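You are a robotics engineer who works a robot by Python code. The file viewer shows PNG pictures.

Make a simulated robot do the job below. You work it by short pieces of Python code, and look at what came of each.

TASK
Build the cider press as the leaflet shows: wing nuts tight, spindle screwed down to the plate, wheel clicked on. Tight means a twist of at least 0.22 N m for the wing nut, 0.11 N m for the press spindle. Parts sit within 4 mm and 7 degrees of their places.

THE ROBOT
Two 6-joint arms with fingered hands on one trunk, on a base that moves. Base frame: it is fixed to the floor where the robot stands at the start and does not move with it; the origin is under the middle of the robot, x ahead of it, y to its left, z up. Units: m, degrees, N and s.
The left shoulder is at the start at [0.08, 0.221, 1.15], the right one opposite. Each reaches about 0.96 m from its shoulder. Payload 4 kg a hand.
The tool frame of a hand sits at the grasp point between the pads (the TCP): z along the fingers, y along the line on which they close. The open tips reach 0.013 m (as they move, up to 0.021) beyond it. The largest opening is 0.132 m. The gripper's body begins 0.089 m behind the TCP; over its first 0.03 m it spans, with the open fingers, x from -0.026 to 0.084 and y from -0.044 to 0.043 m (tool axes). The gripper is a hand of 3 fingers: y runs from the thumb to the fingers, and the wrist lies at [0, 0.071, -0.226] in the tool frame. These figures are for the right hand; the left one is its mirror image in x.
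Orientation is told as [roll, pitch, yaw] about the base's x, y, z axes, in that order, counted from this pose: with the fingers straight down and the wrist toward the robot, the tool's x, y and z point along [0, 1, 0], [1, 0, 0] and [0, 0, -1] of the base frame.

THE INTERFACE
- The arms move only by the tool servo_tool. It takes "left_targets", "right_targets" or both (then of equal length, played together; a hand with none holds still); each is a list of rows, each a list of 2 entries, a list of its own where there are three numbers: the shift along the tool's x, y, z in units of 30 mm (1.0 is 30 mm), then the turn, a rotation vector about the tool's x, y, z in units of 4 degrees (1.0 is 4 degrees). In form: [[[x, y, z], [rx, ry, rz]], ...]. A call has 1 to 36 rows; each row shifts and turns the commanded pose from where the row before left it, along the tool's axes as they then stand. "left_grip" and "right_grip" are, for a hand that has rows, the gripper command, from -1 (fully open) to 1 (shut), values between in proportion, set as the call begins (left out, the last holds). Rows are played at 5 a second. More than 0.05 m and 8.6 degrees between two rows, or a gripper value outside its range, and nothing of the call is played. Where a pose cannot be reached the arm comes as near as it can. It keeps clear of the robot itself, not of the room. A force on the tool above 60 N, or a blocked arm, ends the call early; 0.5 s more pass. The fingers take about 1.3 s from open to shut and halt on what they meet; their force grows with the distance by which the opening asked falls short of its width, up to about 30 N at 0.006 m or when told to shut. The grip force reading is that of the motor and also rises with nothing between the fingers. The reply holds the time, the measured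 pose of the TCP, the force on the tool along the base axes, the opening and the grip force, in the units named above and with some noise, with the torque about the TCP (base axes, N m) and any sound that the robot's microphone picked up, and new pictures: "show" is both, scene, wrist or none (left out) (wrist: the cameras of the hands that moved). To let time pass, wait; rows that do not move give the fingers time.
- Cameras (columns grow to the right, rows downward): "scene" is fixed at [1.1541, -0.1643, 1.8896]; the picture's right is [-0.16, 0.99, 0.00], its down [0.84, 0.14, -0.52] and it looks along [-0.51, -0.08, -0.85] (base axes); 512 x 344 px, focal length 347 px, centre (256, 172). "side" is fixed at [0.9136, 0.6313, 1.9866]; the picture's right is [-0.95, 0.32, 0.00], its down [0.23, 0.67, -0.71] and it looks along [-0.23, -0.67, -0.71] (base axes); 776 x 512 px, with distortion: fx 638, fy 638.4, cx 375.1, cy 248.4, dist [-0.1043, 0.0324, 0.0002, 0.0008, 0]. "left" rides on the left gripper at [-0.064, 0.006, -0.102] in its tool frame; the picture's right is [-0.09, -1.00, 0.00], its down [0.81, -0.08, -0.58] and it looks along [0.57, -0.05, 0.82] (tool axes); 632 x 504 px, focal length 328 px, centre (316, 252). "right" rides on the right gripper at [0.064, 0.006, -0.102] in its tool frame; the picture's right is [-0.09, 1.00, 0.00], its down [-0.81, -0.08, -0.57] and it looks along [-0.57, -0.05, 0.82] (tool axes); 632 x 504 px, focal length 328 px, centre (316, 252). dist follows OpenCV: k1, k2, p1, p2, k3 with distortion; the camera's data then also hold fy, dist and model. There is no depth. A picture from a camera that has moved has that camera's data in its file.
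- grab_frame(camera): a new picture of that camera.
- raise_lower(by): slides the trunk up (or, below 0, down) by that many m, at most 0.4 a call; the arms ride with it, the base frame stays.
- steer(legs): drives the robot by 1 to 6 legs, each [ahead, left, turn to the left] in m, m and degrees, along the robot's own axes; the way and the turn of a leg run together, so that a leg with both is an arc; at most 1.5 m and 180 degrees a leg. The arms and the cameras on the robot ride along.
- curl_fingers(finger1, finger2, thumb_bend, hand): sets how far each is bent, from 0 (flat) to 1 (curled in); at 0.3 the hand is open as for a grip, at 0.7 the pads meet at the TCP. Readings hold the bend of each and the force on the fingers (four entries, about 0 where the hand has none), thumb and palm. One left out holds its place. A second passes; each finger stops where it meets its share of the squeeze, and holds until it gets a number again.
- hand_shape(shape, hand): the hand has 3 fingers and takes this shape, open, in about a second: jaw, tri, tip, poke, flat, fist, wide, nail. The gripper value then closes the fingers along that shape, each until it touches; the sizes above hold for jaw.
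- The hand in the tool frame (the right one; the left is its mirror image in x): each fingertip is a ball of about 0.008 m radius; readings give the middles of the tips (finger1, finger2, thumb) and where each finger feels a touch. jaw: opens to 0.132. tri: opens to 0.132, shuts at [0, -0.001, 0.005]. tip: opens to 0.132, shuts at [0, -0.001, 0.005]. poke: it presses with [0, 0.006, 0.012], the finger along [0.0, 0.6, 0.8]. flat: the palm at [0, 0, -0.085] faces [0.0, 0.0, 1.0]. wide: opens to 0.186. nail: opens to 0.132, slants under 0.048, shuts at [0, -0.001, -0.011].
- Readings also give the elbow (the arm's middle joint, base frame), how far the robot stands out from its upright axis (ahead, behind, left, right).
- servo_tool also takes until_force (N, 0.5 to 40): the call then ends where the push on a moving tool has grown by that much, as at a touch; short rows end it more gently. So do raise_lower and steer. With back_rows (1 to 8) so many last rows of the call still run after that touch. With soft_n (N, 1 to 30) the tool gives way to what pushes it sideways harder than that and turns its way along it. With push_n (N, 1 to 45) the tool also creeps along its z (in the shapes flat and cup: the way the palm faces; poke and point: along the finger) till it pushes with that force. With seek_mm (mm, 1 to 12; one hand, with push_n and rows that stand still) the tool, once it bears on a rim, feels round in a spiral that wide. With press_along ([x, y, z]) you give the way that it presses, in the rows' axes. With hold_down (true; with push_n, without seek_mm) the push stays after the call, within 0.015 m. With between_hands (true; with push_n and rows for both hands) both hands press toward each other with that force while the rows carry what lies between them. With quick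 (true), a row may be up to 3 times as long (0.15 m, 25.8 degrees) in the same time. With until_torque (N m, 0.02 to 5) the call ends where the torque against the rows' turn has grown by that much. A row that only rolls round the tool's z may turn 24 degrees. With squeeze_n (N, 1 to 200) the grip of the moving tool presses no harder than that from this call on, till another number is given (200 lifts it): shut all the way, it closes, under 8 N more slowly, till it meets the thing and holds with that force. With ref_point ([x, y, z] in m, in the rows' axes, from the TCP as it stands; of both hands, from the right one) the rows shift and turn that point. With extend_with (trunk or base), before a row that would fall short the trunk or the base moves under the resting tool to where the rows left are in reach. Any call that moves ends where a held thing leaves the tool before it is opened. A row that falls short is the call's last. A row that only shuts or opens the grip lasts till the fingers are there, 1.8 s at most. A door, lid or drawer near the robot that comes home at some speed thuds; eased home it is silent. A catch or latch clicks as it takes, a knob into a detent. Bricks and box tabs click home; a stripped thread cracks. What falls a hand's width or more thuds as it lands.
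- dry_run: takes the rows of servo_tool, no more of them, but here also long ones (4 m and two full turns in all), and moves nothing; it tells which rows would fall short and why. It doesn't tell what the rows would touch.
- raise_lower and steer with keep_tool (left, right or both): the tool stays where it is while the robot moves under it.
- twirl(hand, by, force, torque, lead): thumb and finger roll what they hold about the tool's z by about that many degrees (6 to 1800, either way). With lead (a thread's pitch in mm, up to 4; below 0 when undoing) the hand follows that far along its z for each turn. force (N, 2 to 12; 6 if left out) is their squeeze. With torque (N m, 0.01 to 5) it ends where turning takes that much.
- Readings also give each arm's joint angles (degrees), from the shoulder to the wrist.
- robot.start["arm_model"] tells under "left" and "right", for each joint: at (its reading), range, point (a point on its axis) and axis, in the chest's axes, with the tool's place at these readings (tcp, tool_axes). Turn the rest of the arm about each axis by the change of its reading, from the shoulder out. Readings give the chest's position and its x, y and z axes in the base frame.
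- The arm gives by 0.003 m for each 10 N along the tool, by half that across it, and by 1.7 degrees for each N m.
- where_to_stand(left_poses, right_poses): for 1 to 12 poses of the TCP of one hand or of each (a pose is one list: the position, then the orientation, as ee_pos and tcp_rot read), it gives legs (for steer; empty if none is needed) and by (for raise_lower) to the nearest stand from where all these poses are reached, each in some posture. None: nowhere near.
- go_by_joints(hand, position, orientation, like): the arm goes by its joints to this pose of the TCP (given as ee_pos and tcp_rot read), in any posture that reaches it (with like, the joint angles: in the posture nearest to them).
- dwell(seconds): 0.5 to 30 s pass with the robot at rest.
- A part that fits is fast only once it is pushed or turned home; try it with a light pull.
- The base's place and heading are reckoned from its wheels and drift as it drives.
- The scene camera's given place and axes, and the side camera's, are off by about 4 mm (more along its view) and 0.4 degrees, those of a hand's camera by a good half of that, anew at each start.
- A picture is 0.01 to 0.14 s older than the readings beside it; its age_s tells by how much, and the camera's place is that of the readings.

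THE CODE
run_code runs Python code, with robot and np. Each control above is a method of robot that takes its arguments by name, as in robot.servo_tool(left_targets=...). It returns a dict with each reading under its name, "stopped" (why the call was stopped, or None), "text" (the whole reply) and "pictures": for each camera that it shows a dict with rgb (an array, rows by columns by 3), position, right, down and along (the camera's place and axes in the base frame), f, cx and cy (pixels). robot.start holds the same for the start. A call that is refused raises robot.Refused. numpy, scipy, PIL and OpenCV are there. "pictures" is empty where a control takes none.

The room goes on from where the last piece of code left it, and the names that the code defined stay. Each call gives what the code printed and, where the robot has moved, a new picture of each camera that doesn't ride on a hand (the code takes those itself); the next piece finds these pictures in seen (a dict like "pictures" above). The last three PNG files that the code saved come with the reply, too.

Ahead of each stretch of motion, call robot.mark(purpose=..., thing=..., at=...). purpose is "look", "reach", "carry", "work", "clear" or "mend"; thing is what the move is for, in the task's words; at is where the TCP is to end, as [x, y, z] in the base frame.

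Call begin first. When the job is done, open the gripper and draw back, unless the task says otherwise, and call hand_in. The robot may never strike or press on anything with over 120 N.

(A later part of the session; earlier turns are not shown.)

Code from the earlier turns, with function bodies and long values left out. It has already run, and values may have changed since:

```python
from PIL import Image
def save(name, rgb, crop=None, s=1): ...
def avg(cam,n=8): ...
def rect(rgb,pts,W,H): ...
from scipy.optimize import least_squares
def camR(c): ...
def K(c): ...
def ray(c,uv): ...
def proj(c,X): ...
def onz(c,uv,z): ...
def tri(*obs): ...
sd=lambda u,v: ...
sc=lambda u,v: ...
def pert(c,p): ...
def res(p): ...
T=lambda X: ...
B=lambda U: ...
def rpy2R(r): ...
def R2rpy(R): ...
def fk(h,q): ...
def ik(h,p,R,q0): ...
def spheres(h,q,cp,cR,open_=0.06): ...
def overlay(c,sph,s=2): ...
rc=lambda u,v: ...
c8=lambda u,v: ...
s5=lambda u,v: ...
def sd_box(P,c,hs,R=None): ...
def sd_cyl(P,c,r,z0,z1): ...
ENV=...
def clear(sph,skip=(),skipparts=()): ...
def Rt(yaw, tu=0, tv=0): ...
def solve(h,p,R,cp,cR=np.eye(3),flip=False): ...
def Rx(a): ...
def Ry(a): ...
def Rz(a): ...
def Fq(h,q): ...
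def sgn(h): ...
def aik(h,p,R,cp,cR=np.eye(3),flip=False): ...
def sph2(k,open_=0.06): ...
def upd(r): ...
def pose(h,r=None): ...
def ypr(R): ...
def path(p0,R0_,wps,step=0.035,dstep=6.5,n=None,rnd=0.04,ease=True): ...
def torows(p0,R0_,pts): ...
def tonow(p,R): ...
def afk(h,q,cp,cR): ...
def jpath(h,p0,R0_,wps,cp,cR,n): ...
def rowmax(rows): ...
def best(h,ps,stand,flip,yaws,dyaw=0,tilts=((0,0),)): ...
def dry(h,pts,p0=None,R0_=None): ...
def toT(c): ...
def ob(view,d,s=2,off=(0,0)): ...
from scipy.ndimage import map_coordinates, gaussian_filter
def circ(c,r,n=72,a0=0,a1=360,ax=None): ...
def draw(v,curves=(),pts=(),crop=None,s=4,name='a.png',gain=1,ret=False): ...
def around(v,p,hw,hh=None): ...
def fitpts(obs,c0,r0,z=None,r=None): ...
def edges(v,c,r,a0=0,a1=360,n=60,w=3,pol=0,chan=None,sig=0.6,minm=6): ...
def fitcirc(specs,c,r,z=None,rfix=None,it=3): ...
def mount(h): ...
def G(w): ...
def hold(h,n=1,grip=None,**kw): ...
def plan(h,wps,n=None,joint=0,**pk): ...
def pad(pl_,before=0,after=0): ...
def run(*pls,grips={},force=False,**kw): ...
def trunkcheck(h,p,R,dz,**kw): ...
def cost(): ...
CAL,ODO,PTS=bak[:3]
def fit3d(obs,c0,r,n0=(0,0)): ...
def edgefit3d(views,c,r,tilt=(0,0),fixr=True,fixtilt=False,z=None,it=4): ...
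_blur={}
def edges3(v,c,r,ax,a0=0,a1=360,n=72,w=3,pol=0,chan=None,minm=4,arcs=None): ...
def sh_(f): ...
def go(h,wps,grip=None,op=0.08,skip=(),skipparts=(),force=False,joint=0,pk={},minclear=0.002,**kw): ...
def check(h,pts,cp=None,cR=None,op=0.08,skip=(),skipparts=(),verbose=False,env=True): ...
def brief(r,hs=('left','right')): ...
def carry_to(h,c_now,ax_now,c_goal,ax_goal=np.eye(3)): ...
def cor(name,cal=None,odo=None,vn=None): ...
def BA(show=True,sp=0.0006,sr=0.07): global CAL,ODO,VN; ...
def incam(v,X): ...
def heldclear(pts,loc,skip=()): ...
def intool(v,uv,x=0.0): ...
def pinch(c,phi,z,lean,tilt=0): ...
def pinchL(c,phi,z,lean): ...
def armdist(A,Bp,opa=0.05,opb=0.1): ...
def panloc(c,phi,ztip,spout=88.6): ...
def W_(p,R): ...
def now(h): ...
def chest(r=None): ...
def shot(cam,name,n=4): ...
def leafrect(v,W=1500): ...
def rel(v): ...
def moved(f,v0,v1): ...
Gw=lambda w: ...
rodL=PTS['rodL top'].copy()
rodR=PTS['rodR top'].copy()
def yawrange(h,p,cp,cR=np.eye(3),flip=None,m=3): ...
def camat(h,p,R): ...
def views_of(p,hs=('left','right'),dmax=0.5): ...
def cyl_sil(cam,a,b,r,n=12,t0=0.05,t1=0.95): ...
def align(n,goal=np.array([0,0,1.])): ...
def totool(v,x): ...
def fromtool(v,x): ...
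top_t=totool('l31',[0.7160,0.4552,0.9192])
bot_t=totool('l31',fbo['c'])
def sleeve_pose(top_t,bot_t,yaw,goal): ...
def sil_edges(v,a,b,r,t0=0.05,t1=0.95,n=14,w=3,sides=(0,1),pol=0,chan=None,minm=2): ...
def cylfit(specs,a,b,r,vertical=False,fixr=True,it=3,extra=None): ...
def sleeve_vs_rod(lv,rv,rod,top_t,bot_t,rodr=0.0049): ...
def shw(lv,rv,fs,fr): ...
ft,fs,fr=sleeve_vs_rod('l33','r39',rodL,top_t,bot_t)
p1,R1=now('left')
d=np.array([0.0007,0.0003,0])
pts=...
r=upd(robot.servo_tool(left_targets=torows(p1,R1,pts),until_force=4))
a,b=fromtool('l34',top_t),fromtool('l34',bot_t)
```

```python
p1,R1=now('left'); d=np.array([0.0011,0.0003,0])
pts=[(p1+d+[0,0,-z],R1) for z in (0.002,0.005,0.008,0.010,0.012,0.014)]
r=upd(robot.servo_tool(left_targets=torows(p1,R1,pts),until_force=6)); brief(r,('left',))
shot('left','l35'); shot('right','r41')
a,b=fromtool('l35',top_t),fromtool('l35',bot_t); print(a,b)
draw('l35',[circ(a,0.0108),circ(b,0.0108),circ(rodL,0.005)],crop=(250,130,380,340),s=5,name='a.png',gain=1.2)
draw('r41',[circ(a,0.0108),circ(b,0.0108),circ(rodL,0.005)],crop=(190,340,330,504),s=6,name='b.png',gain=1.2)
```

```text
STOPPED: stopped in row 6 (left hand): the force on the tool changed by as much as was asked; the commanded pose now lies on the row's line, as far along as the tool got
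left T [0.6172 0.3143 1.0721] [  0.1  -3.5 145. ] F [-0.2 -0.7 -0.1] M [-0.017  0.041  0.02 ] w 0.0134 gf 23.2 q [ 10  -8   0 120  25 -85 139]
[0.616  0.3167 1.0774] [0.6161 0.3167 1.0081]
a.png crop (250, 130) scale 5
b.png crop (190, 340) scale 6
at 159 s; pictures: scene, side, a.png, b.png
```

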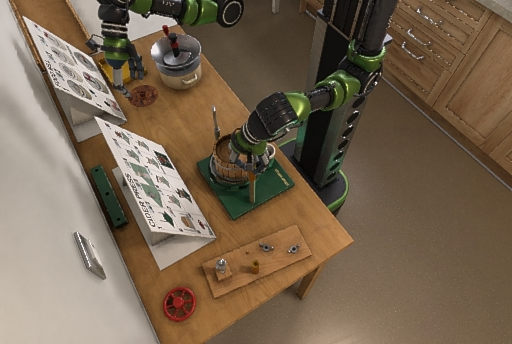

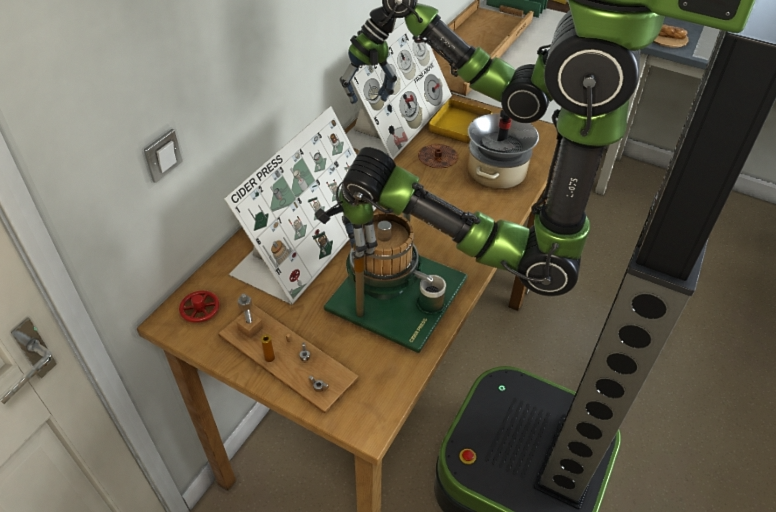

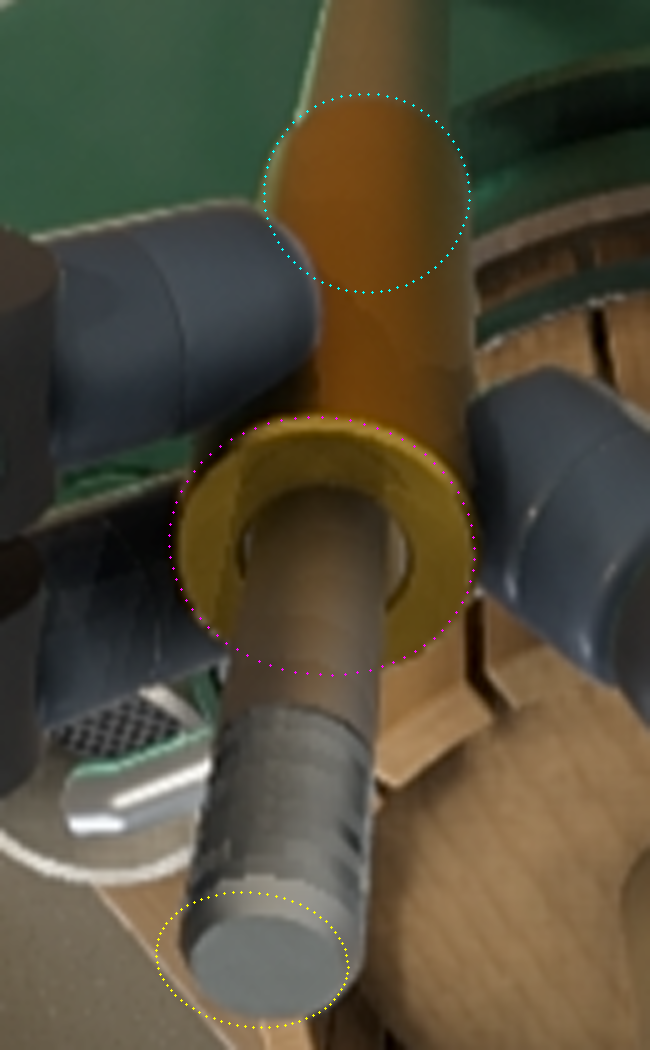

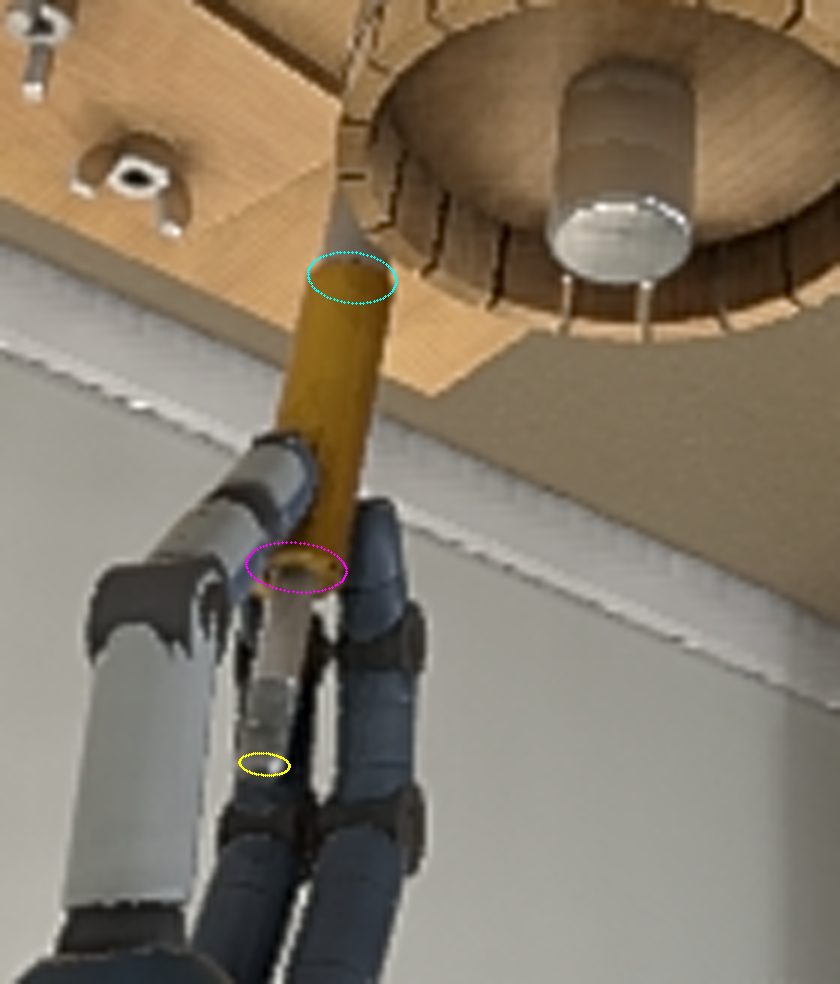

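```python
robot.mark(purpose='clear',thing='sleeve',at=list(B([0.66,0.39,1.06])))
r=hold('left',1,grip=G(0.04))
ENV['sleeves']=lambda P:sd_cyl(P,(0.7293,0.5118),0.011,0.83,0.921)
ENV['rods']=lambda P:np.minimum.reduce([sd_cyl(P,rodL[:2],0.006,0.83,1.117),sd_cyl(P,rodR[:2],0.006,0.83,1.117),sd_cyl(P,rodL[:2],0.0115,0.83,1.078),sd_cyl(P,rodR[:2],0.0115,0.83,1.078)])
ENV['spindle']=lambda P:np.minimum(sd_cyl(P,(0.812,0.468),0.009,0.83,0.966),sd_cyl(P,(0.812,0.468),0.02,0.83,0.95))
f2=edgefit3d([(v,dict(pol=1,w=3)) for v in('l29','l30','l31')],[0.7293,0.5118,0.92],0.006,fixr=False,fixtilt=True); print(f2['c'],f2['r'],f2['rms'])
S2=np.array([0.7293,0.5118]); p1,R1=now('left'); Rg=Rt(127)
pg=np.r_[S2,0.95]-Rg@np.array([0,0.0025,0])
robot.mark(purpose='reach',thing='sleeve',at=list(B(np.r_[S2,0.912])))
r=go('left',[(p1+[0.03,0.045,0.002],Rt(145)),((0.70,0.46,1.04),Rt(133)),(pg+[0,0,0.035],Rg),(pg,Rg)],op=0.04,pk=dict(rnd=0.03))
shot('left','l36')
f2=edgefit3d([('l36',dict(pol=1,w=4))],np.r_[S2,0.920],0.0058,fixr=True,fixtilt=True,z=0.920); f2o=edgefit3d([('l36',dict(pol=0,w=4))],f2['c'],0.0108,fixr=True,fixtilt=True,z=0.9195); print(f2['c'],f2o['c'],totool('l36',f2['c']))
draw('l36',[circ(f2['c'],0.0058),circ(f2o['c'],0.0108)],s=2,name='a.png',gain=1.2)
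```

```text
left T [0.6162 0.3144 1.0717] [  0.1  -3.5 145. ] F [-1.  -0.1 -0.8] M [0.013 0.015 0.   ] w 0.0399 gf 0.1 q [ 10  -8   0 120  25 -85 139]
[0.7301 0.5117 0.926 ] 0.00556 0.65
left rows 10 margin 24 max dq 9 clear (0.006, 'rods', 'fing', 0) q end [ 33.  22.   0.  61.  40. -82.  89.]
left T [0.7293 0.5101 0.9498] [ -0.2  -0.3 126.8] F [ 0.   0.4 -0.7] M [-0.022  0.006  0.04 ] w 0.0403 gf 0.1 q [ 33  22   0  63  40 -83  90]
  at [0.7307 0.5114 0.9505] [ -0.2   -0.31 126.92] err mm [-0.1  1.6  0.5]
[0.7299 0.5129 0.92  ] [0.7296 0.5128 0.9195] [-0.0001  0.0015  0.0305]
a.png crop (0, 0) scale 2
at 162 s; pictures: scene, side, a.png
```

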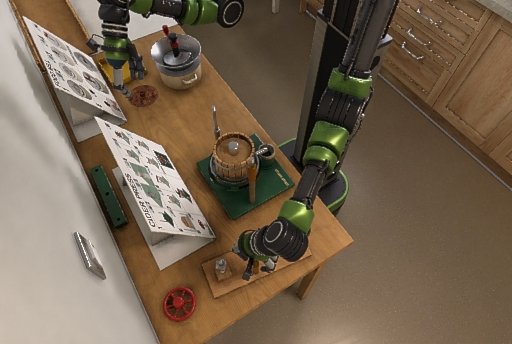

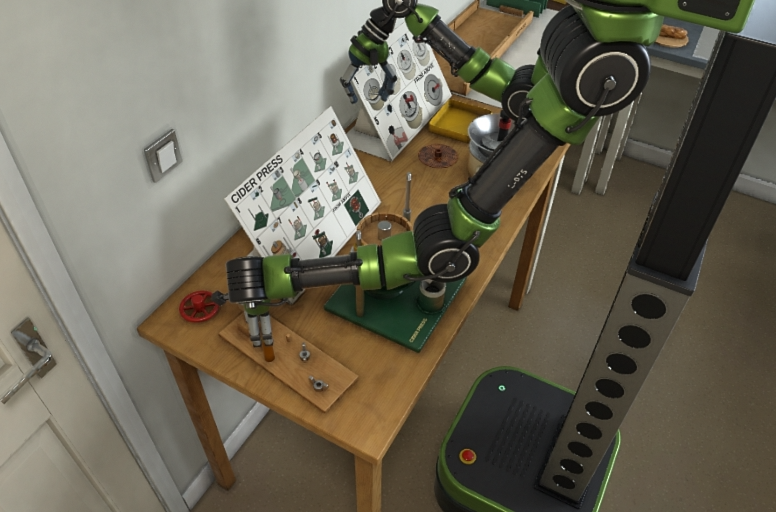

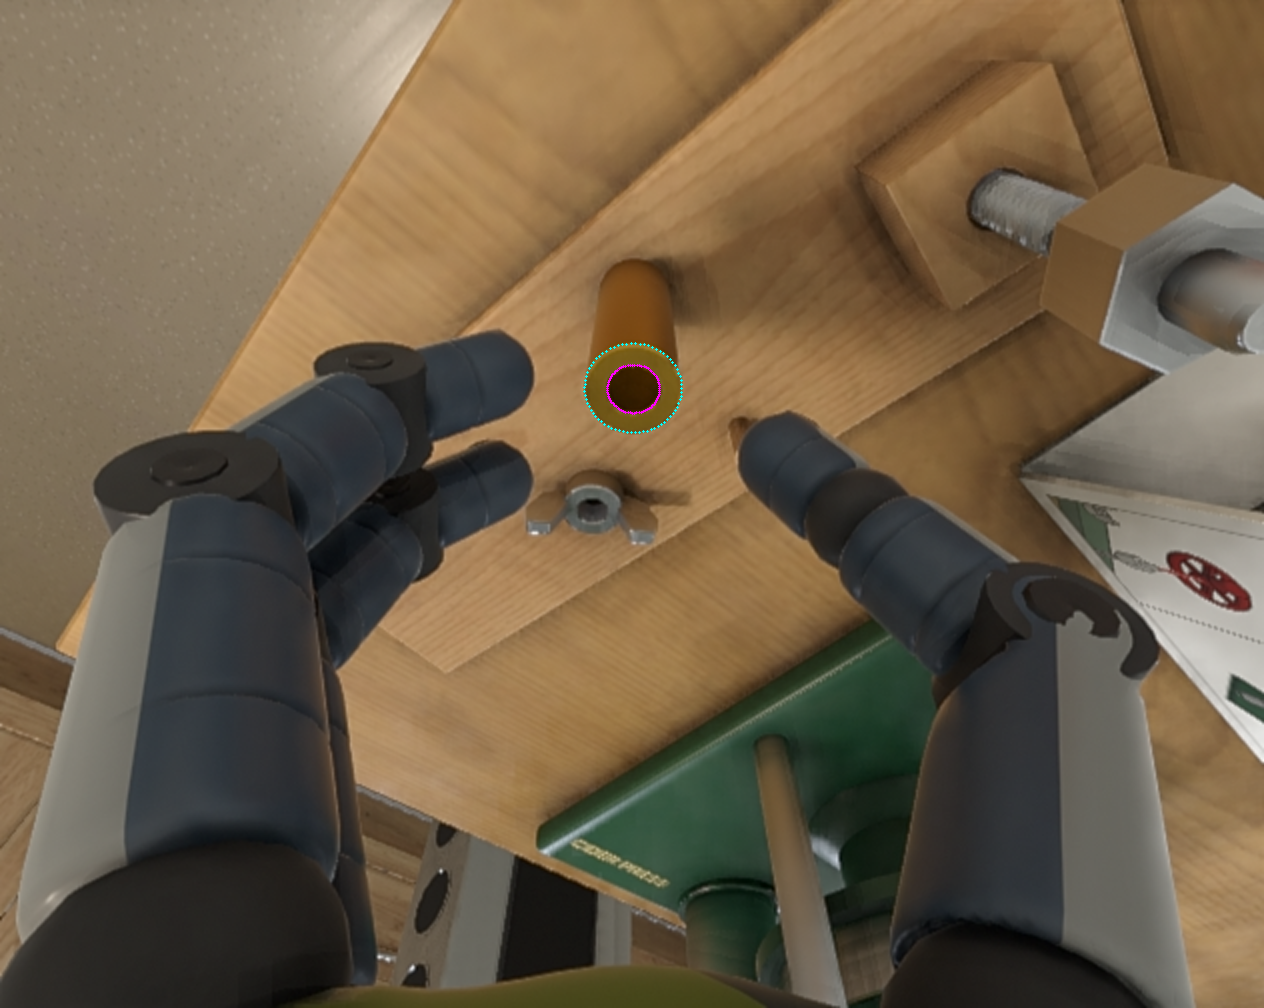

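```python
p1,R1=now('left')
r=go('left',[(p1+R1@np.array([0,-0.0008,0.0375]),R1)],op=0.04,skip=('sleeves',),pk=dict(n=3))
r=hold('left',1,grip=1.0); print(r['left_finger forces'],r['left_fingertips']); shot('left','l37')
def sleeve_inhand(v,S):
    c=cor(v); x=onz(c,np.array([629,478])/2,0.9195)
    ft_=edgefit3d([(v,dict(pol=0,w=5))],x,0.0108,fixr=True,fixtilt=True,z=0.9195)
    fbo=edgefit3d([(v,dict(pol=1,chan=[-0.5,0.5,0.7],minm=1,w=4,arcs=[(-40,90)]))],np.r_[S,0.85],0.0108,fixr=True,fixtilt=True,z=0.850)
    draw(v,[circ(ft_['c'],0.0108),circ(fbo['c'],0.0108)]+cyl_sil(c,ft_['c'],fbo['c'],0.0108),crop=(270,130,380,280),s=6,name='a.png',gain=1.3)
    return totool(v,ft_['c']),totool(v,fbo['c'])
top_t,bot_t=sleeve_inhand('l37',f2['c'][:2]); print(top_t,bot_t)
```

```text
left rows 3 margin 35 max dq 4 clear (0.029, 'spindle', 'fing', 2) q end [ 32.  24.   0.  52.  41. -76.  85.]
left T [0.73   0.5104 0.9121] [ -0.2  -0.3 126.8] F [ 0.3 -0.3 -0.2] M [-0.016  0.027  0.03 ] w 0.0403 gf 0.0 q [ 33  24   0  53  41 -77  85]
  at [0.7311 0.5106 0.912 ] [ -0.12  -0.33 126.83] err mm [-0.1 -0.4 -0.9]
left T [0.7295 0.5103 0.9118] [ -0.2  -0.3 126.8] F [ 0.2 -0.1  0.8] M [ 0.029 -0.012  0.02 ] w 0.0155 gf 15.7 q [ 33  24   0  53  41 -77  85]
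[5.0, 5.4, 0.0, 0.0, 9.6, 0.0] [[-0.0114, 0.0134, 0.0048], [0.0126, 0.0137, 0.0054], [0.0003, -0.0149, 0.0034]]
a.png crop (270, 130) scale 6
[-0.0007  0.0029 -0.0078] [-0.0004  0.0012  0.0617]
at 165 s; pictures: scene, side, a.png
```

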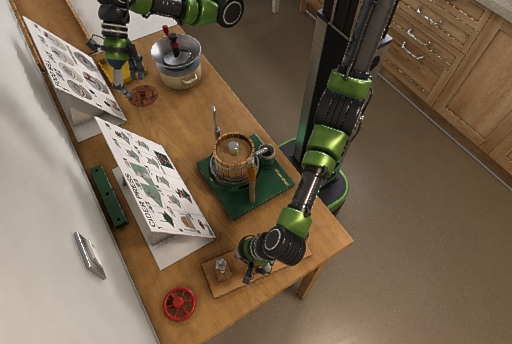

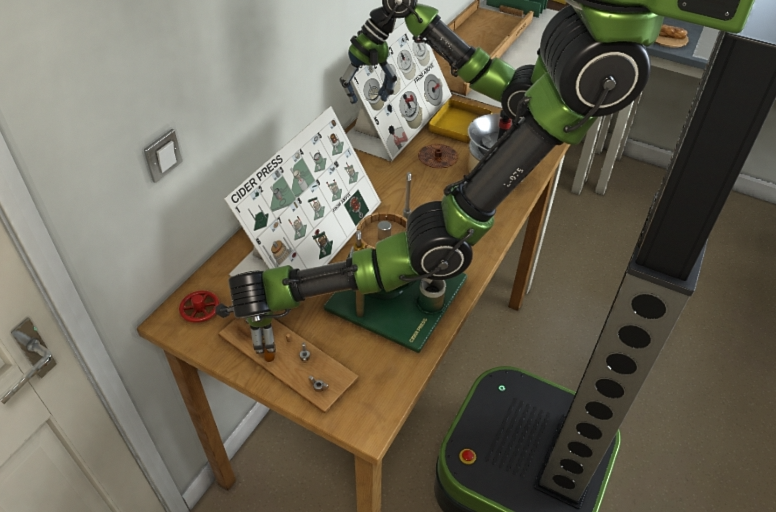

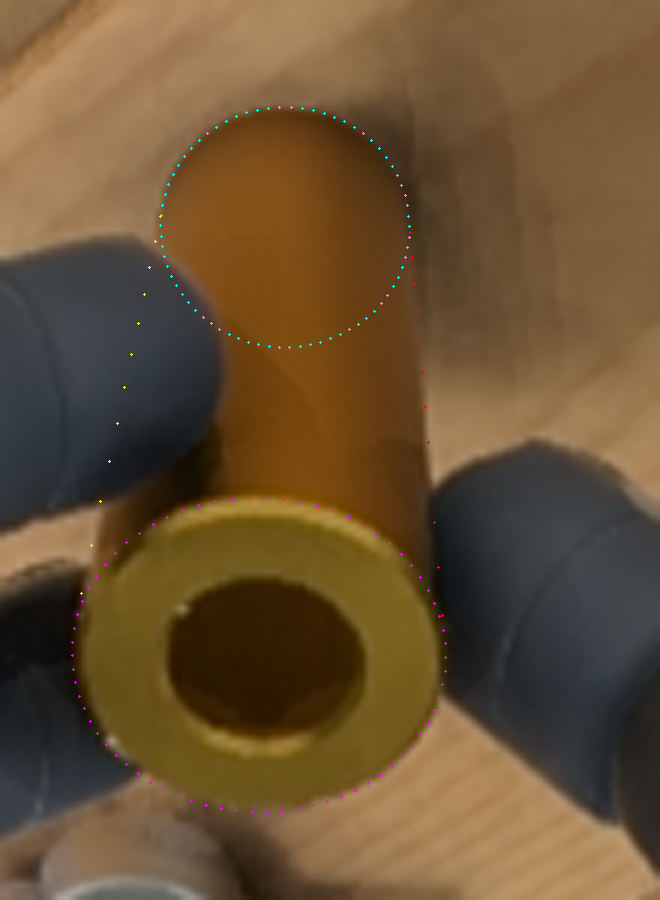

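```python
pg,Rg=sleeve_pose(top_t,bot_t,120,rodR+[0,0,0.006]); print(pg,ypr(Rg))
p1,R1=now('left')
loc=[(bot_t+(top_t-bot_t)*t,0.011) for t in np.linspace(0.12,1,6)]
wps=[(p1+[0,0,0.075],R1),((0.70,0.40,1.12),Rt(130)),((0.675,0.25,1.19),Rt(125)),(pg+[0.015,0.035,0.014],Rg),(pg,Rg)]
A=plan('left',wps,step=0.042,rnd=0.03); w0=check('left',A['pts'],op=0.02,skip=('sleeves',)); w=heldclear(A['pts'],loc,skip=('sleeves','table'))
Bq=plan('right',[now('right')],n=1); print(armdist(A,Bq,0.02,0.06))
robot.mark(purpose='carry',thing='sleeve',at=list(B(np.r_[rodR[:2],1.07])))
if w>0.002 and w0>0.005:
    r=run(A)
    shot('left','l38'); shot('right','r42')
    ft,fs,fr=sleeve_vs_rod('l38','r42',rodR,top_t,bot_t); shw('l38','r42',fs,fr); print('offset mm',((fs['b']-fr['a'])*1000).round(1))
```

```text
[0.6127 0.0981 1.1832] [ -0.3   -1.35 120.  ]
left rows 16 margin 11 max dq 9 clear (0.037, 'spindle', 'fing', 0) q end [-23.   5.   0. 126.  22. -98. 153.]
held clear (0.002, 'rods', 'held', 15)
0.113
at 165 s; pictures: none, as the robot has not moved
```

```python
r=run(A)
shot('left','l38'); shot('right','r42')
ft,fs,fr=sleeve_vs_rod('l38','r42',rodR,top_t,bot_t); shw('l38','r42',fs,fr); print('offset mm',((fs['b']-fr['a'])*1000).round(1))
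```

```text
left T [0.6127 0.0969 1.1862] [ -0.3  -1.1 119.9] F [ 0.3  0.2 -1.2] M [0.013 0.015 0.   ] w 0.015 gf 23.8 q [-23   5   0 127  22 -98 153]
  at [0.6144 0.097  1.1861] [ -0.23  -1.09 119.98] err mm [ 1.7 -1.1  2.8]
top(l) [0.6134 0.0994 1.194 ] 
sleeve {'a': array([0.6148, 0.1001, 1.194 ]), 'b': array([0.6143, 0.0976, 1.1244]), 'r': 0.0108, 'rms': 0.24, 'n': [7, 6, 28]} 
rod {'a': array([0.6147, 0.1005, 1.1156]), 'b': array([0.6139, 0.1011, 1.007 ]), 'r': 0.0052, 'rms': 0.27, 'n': [24, 25]}
offset mm [-0.4 -2.9  8.8]
at 169 s; pictures: scene, side, a.png
```

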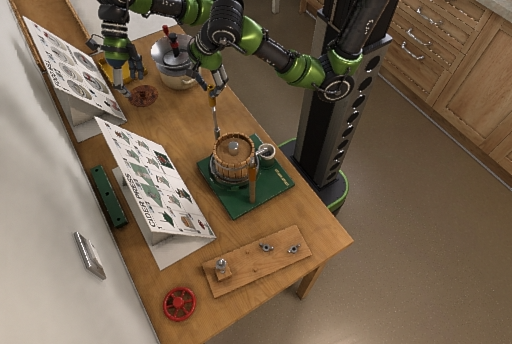

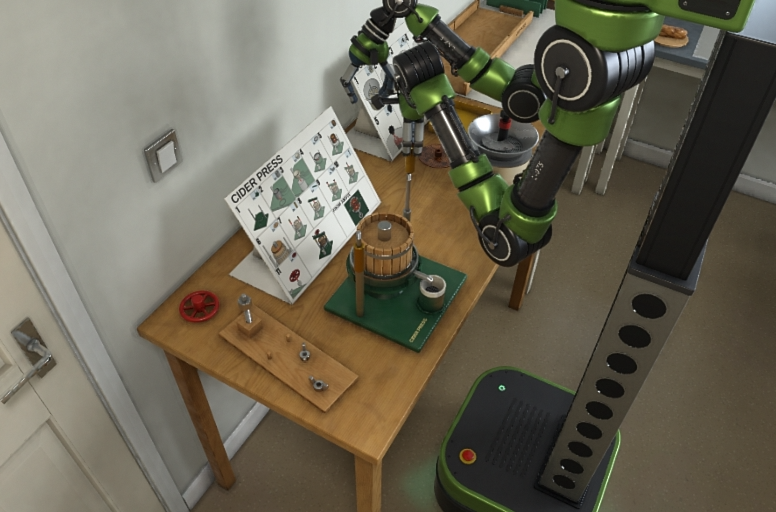

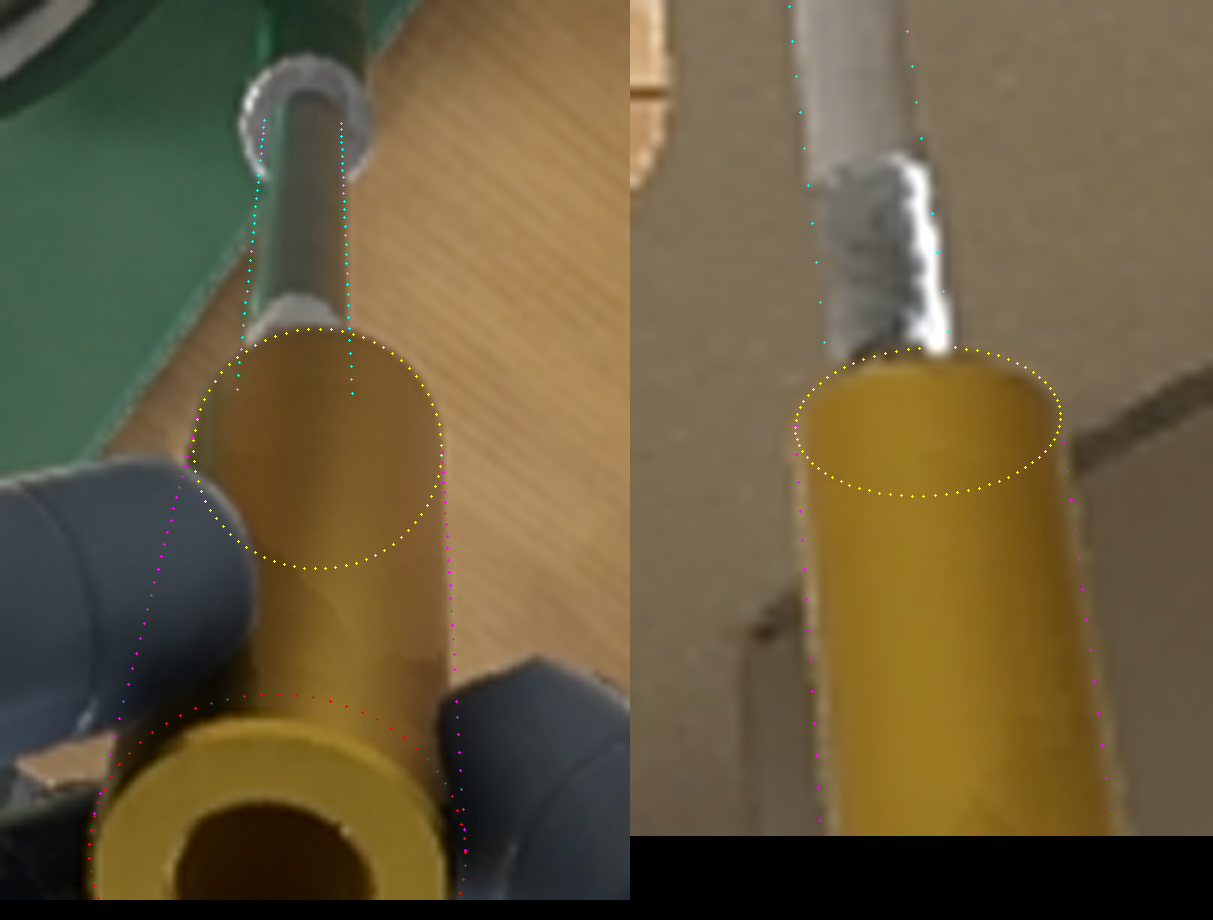

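```python
Q=align(np.array([-0.0002,0.0019,0.0696])).T
pa,Ra=carry_to('left',fs['b'],Q,fs['b']+[0.0004,0.0028,-0.0075],np.eye(3))
r=go('left',[(pa,Ra)],op=0.02,skip=('sleeves',),pk=dict(n=2))
shot('left','l39'); shot('right','r43')
ft,fs,fr=sleeve_vs_rod('l39','r43',rodR+[0.002,0,0],top_t,bot_t); shw('l39','r43',fs,fr); print('offset mm',((fs['b']-fr['a'])*1000).round(1))
```

```text
left rows 2 margin 17 max dq 1 clear (0.049, 'rods', 'fing', 1) q end [-23.   5.   0. 126.  21. -98. 152.]
left T [0.6132 0.0995 1.1797] [ -1.1  -2.5 120. ] F [-0.3 -0.  -2. ] M [ 0.016 -0.027  0.   ] w 0.0149 gf 24.0 q [-24   5   0 126  21 -98 152]
  at [0.6138 0.0994 1.1785] [ -0.98  -2.65 120.01] err mm [-1.1  1.3 -0. ]
top(l) [0.6129 0.1017 1.1865] 
sleeve {'a': array([0.6202, 0.0972, 1.1865]), 'b': array([0.6135, 0.1017, 1.117 ]), 'r': 0.0108, 'rms': 0.46, 'n': [4, 6, 28]} 
rod {'a': array([0.6134, 0.1014, 1.1156]), 'b': array([0.6138, 0.1013, 1.007 ]), 'r': 0.00495, 'rms': 0.27, 'n': [25, 28]}
offset mm [0.2 0.3 1.4]
at 171 s; pictures: scene, side, a.png
```

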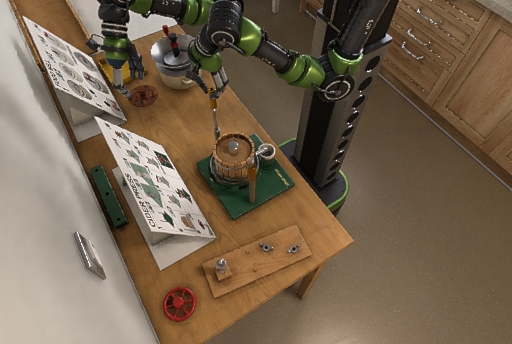

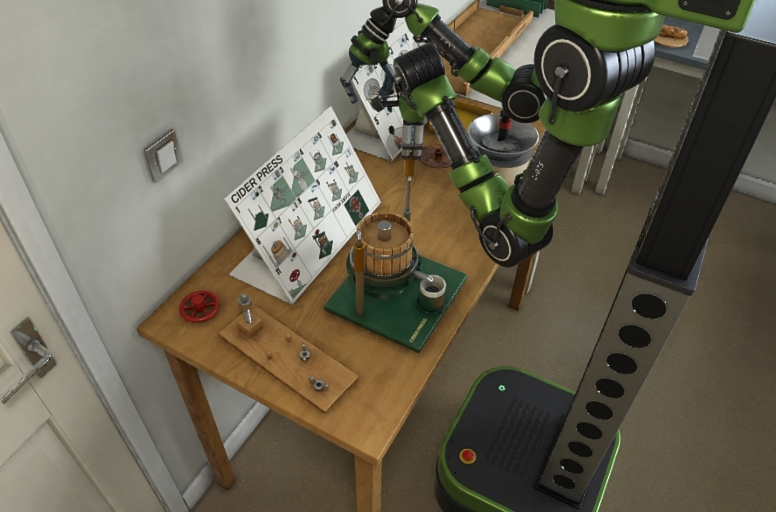

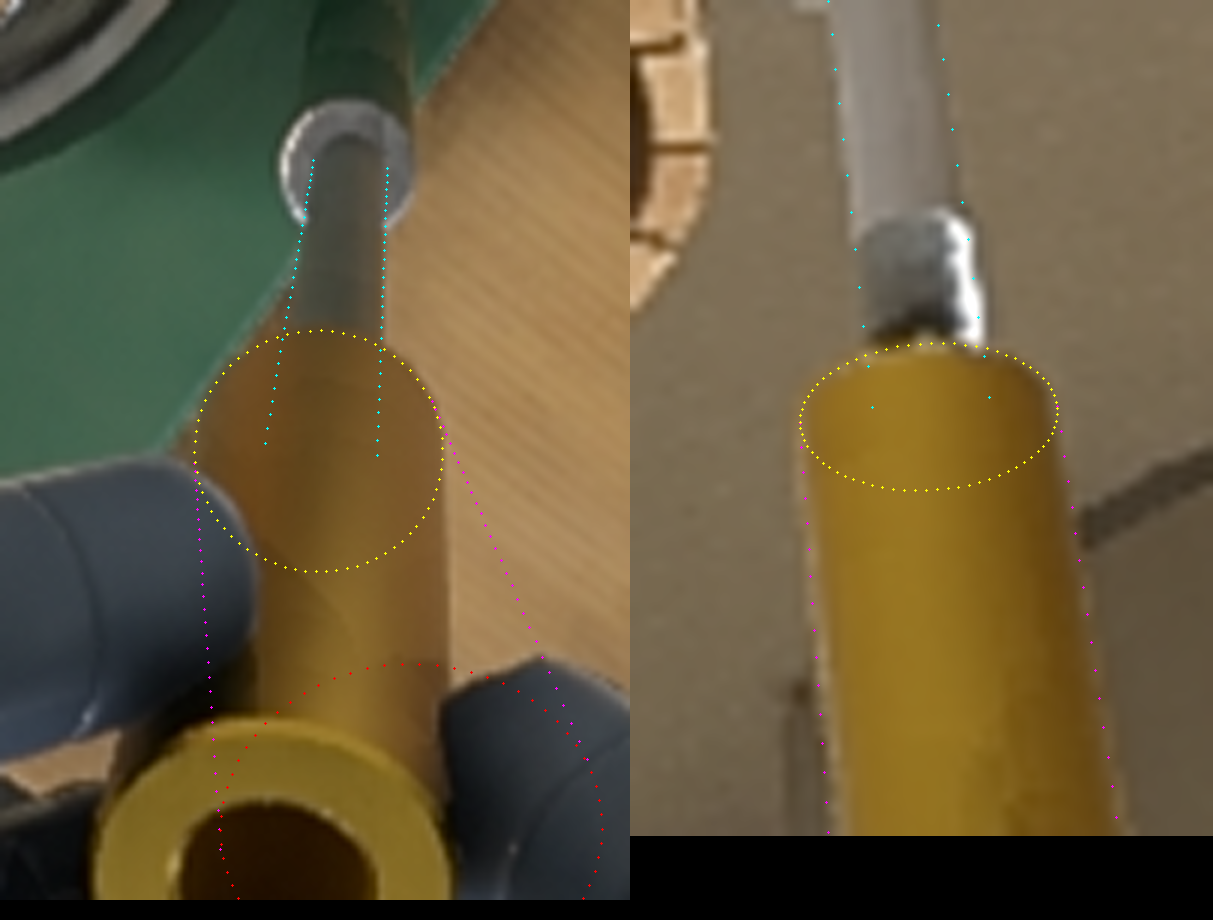

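```python
p1,R1=now('left'); d=np.array([0.0007,-0.0004,0])
zs=[0.002,0.005,0.009]+list(np.linspace(0.014,0.104,19))+[0.108,0.111,0.114,0.117]
pts=[(p1+d*z/0.11+[0,0,-z],R1) for z in zs]
check('left',pts,op=0.02,skip=('sleeves','rods'))
r=upd(robot.servo_tool(left_targets=torows(p1,R1,pts),until_force=6)); brief(r,('left',))
shot('left','l40'); shot('right','r44')
a,b=fromtool('l40',top_t),fromtool('l40',bot_t); print(a,b)
draw('l40',[circ(a,0.0108),circ(b,0.0108),circ(rodR,0.005)],crop=(250,130,380,340),s=4,name='a.png',gain=1.2)
draw('r44',[circ(a,0.0108),circ(b,0.0108),circ(rodR,0.005)],crop=(210,270,420,500),s=4,name='b.png',gain=1.2)
```

```text
left rows 26 margin 17 max dq 1 clear (0.026, 'basket', 'fing', 25) q end [-23.  -3.   0. 113.  21. -79. 145.]
STOPPED: stopped in row 25 (left hand): the force on the tool changed by as much as was asked; the commanded pose now lies on the row's line, as far along as the tool got
left T [0.6129 0.0983 1.0722] [ -1.   -2.5 120. ] F [0.7 1.8 0.6] M [-0.027 -0.016  0.03 ] w 0.0152 gf 24.0 q [-24  -3   0 115  21 -81 146]
[0.6139 0.1002 1.0793] [0.6139 0.1018 1.0098]
a.png crop (250, 130) scale 4
b.png crop (210, 270) scale 4
at 176 s; pictures: scene, side, a.png, b.png
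```

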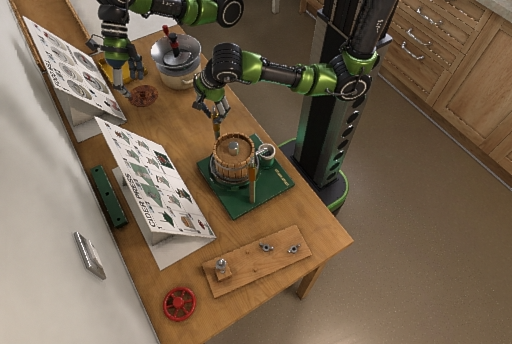

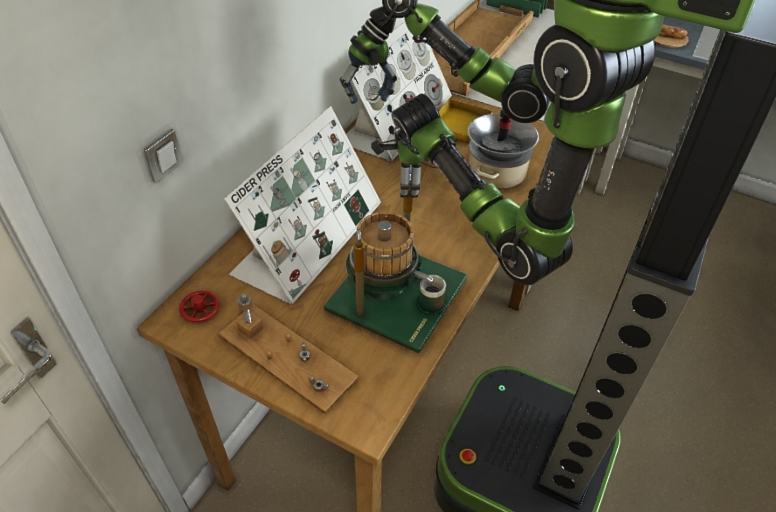

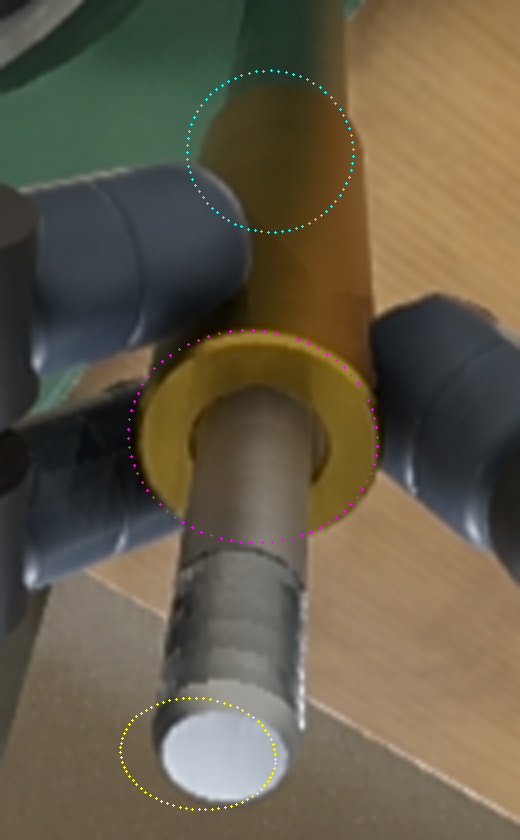

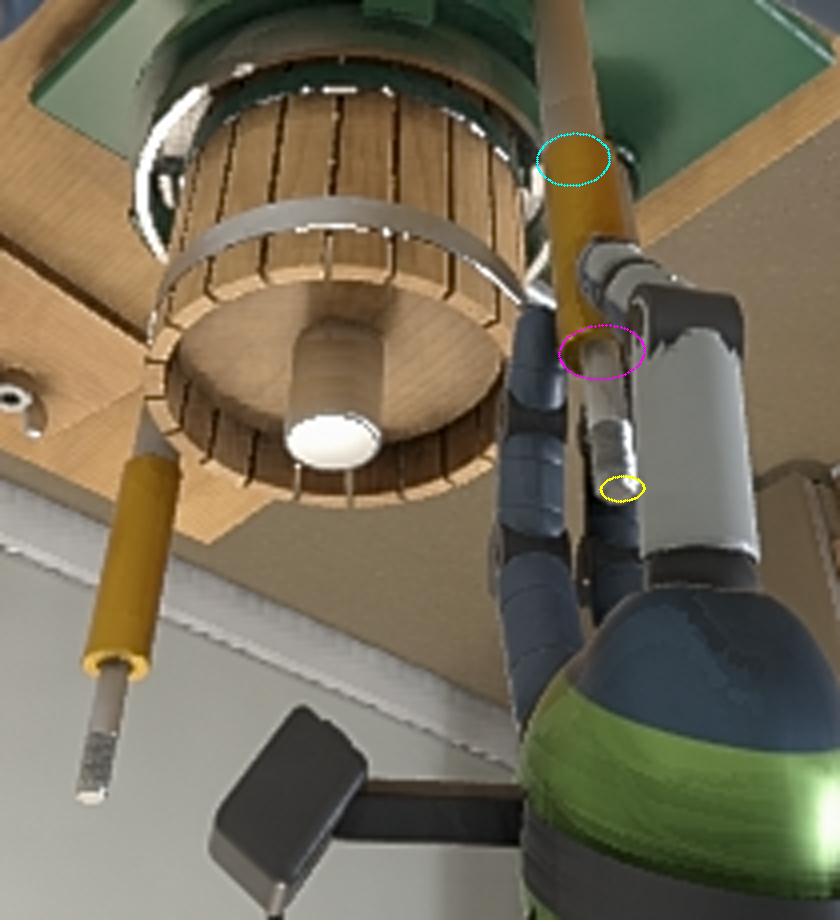

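```python
print({k:v.round(4).tolist() for k,v in PTS.items()})
print(views_of([1.007,0.0,0.862],dmax=0.9))
draw('r2',s=2,name='a.png',gain=1.3); draw('r6',s=2,name='b.png',gain=1.3); draw('r5',s=2,name='c.png',gain=1.3)
```

```text
{'table corner FL': [0.4141, 0.5986, 0.8381], 'base FL': [0.4556, 0.3382, 0.8574], 'base BL': [0.7003, 0.335, 0.8524], 'base FR': [0.4533, 0.0814, 0.8563], 'rodL top': [0.6148, 0.3166, 1.1156], 'rodR top': [0.6119, 0.1008, 1.1156], 'rodL shoulder': [0.6146, 0.3166, 1.0072], 'cup top': [0.4665, 0.5235, 0.8923], 'sleeve1 top': [0.7196, 0.4535, 0.9175], 'sleeve2 top': [0.7288, 0.5126, 0.9173], 'nut1': [0.6634, 0.4729, 0.8591], 'nut2': [0.5954, 0.5227, 0.8596], 'spindle top': [0.8121, 0.4687, 0.9629], 'board c1': [0.5395, 0.4572, 0.8482], 'board c2': [0.5561, 0.5636, 0.8487], 'board c3': [0.8695, 0.5146, 0.8464], 'leaf TL': [0.9272, 0.3572, 1.1023], 'leaf TR': [0.9225, -0.0637, 1.1021], 'leaf BL': [0.7756, 0.3592, 0.8494], 'leaf BR': [0.7698, -0.0606, 0.842], 'leaf foot': [0.9675, 0.3552, 0.8408], 'beam h1': [1.0057, -0.0757, 0.8615], 'beam h2': [1.0079, 0.0327, 0.8602], 'leaf foot R': [0.9618, -0.0648, 0.843], 'base BR': [0.6986, 0.0784, 0.8534], 'rodR shoulder': [0.6119, 0.1008, 1.0071], 'txt C': [0.4802, 0.3258, 0.8591], 'txt P': [0.4772, 0.2921, 0.8597], 'txt D': [0.4796, 0.3144, 0.8593], 'lugL ib': [0.5408, 0.2389, 0.9302], 'lugR ib': [0.5351, 0.2002, 0.9288], 'lugR ob': [0.5403, 0.1794, 0.9288], 'lugL ot': [0.5338, 0.2415, 0.9456], 'lugL it': [0.5272, 0.2194, 0.942], 'lugR it': [0.5278, 0.1994, 0.9446], 'lugR ot': [0.5333, 0.1769, 0.9443], 'beam c1': [1.0238, -0.0931, 0.8618], 'beam c2': [0.9858, -0.0937, 0.8624], 'strut R': [0.9529, 0.0189, 0.8433], 'wheel cap': [0.9613, 0.4725, 0.8691]}
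[('r1', [125.0, 119.0], 0.39), ('r0', [550.0, 340.0], 0.67), ('r2', [215.0, 202.0], 0.37), ('r3', [161.0, 298.0], 0.24), ('r4', [102.0, 392.0], 0.18), ('r5', [102.0, 391.0], 0.18), ('r6', [203.0, 217.0], 0.34), ('l16', [602.0, 280.0], 0.62), ('l17', [604.0, 230.0], 0.56), ('l18', [605.0, 230.0], 0.56), ('l19', [605.0, 230.0], 0.56), ('l20', [604.0, 231.0], 0.56), ('l27', [603.0, 231.0], 0.56), ('l28', [603.0, 231.0], 0.56)]
a.png crop (0, 0) scale 2
b.png crop (0, 0) scale 2
c.png crop (0, 0) scale 2
at 176 s; pictures: a.png, b.png, c.png
```

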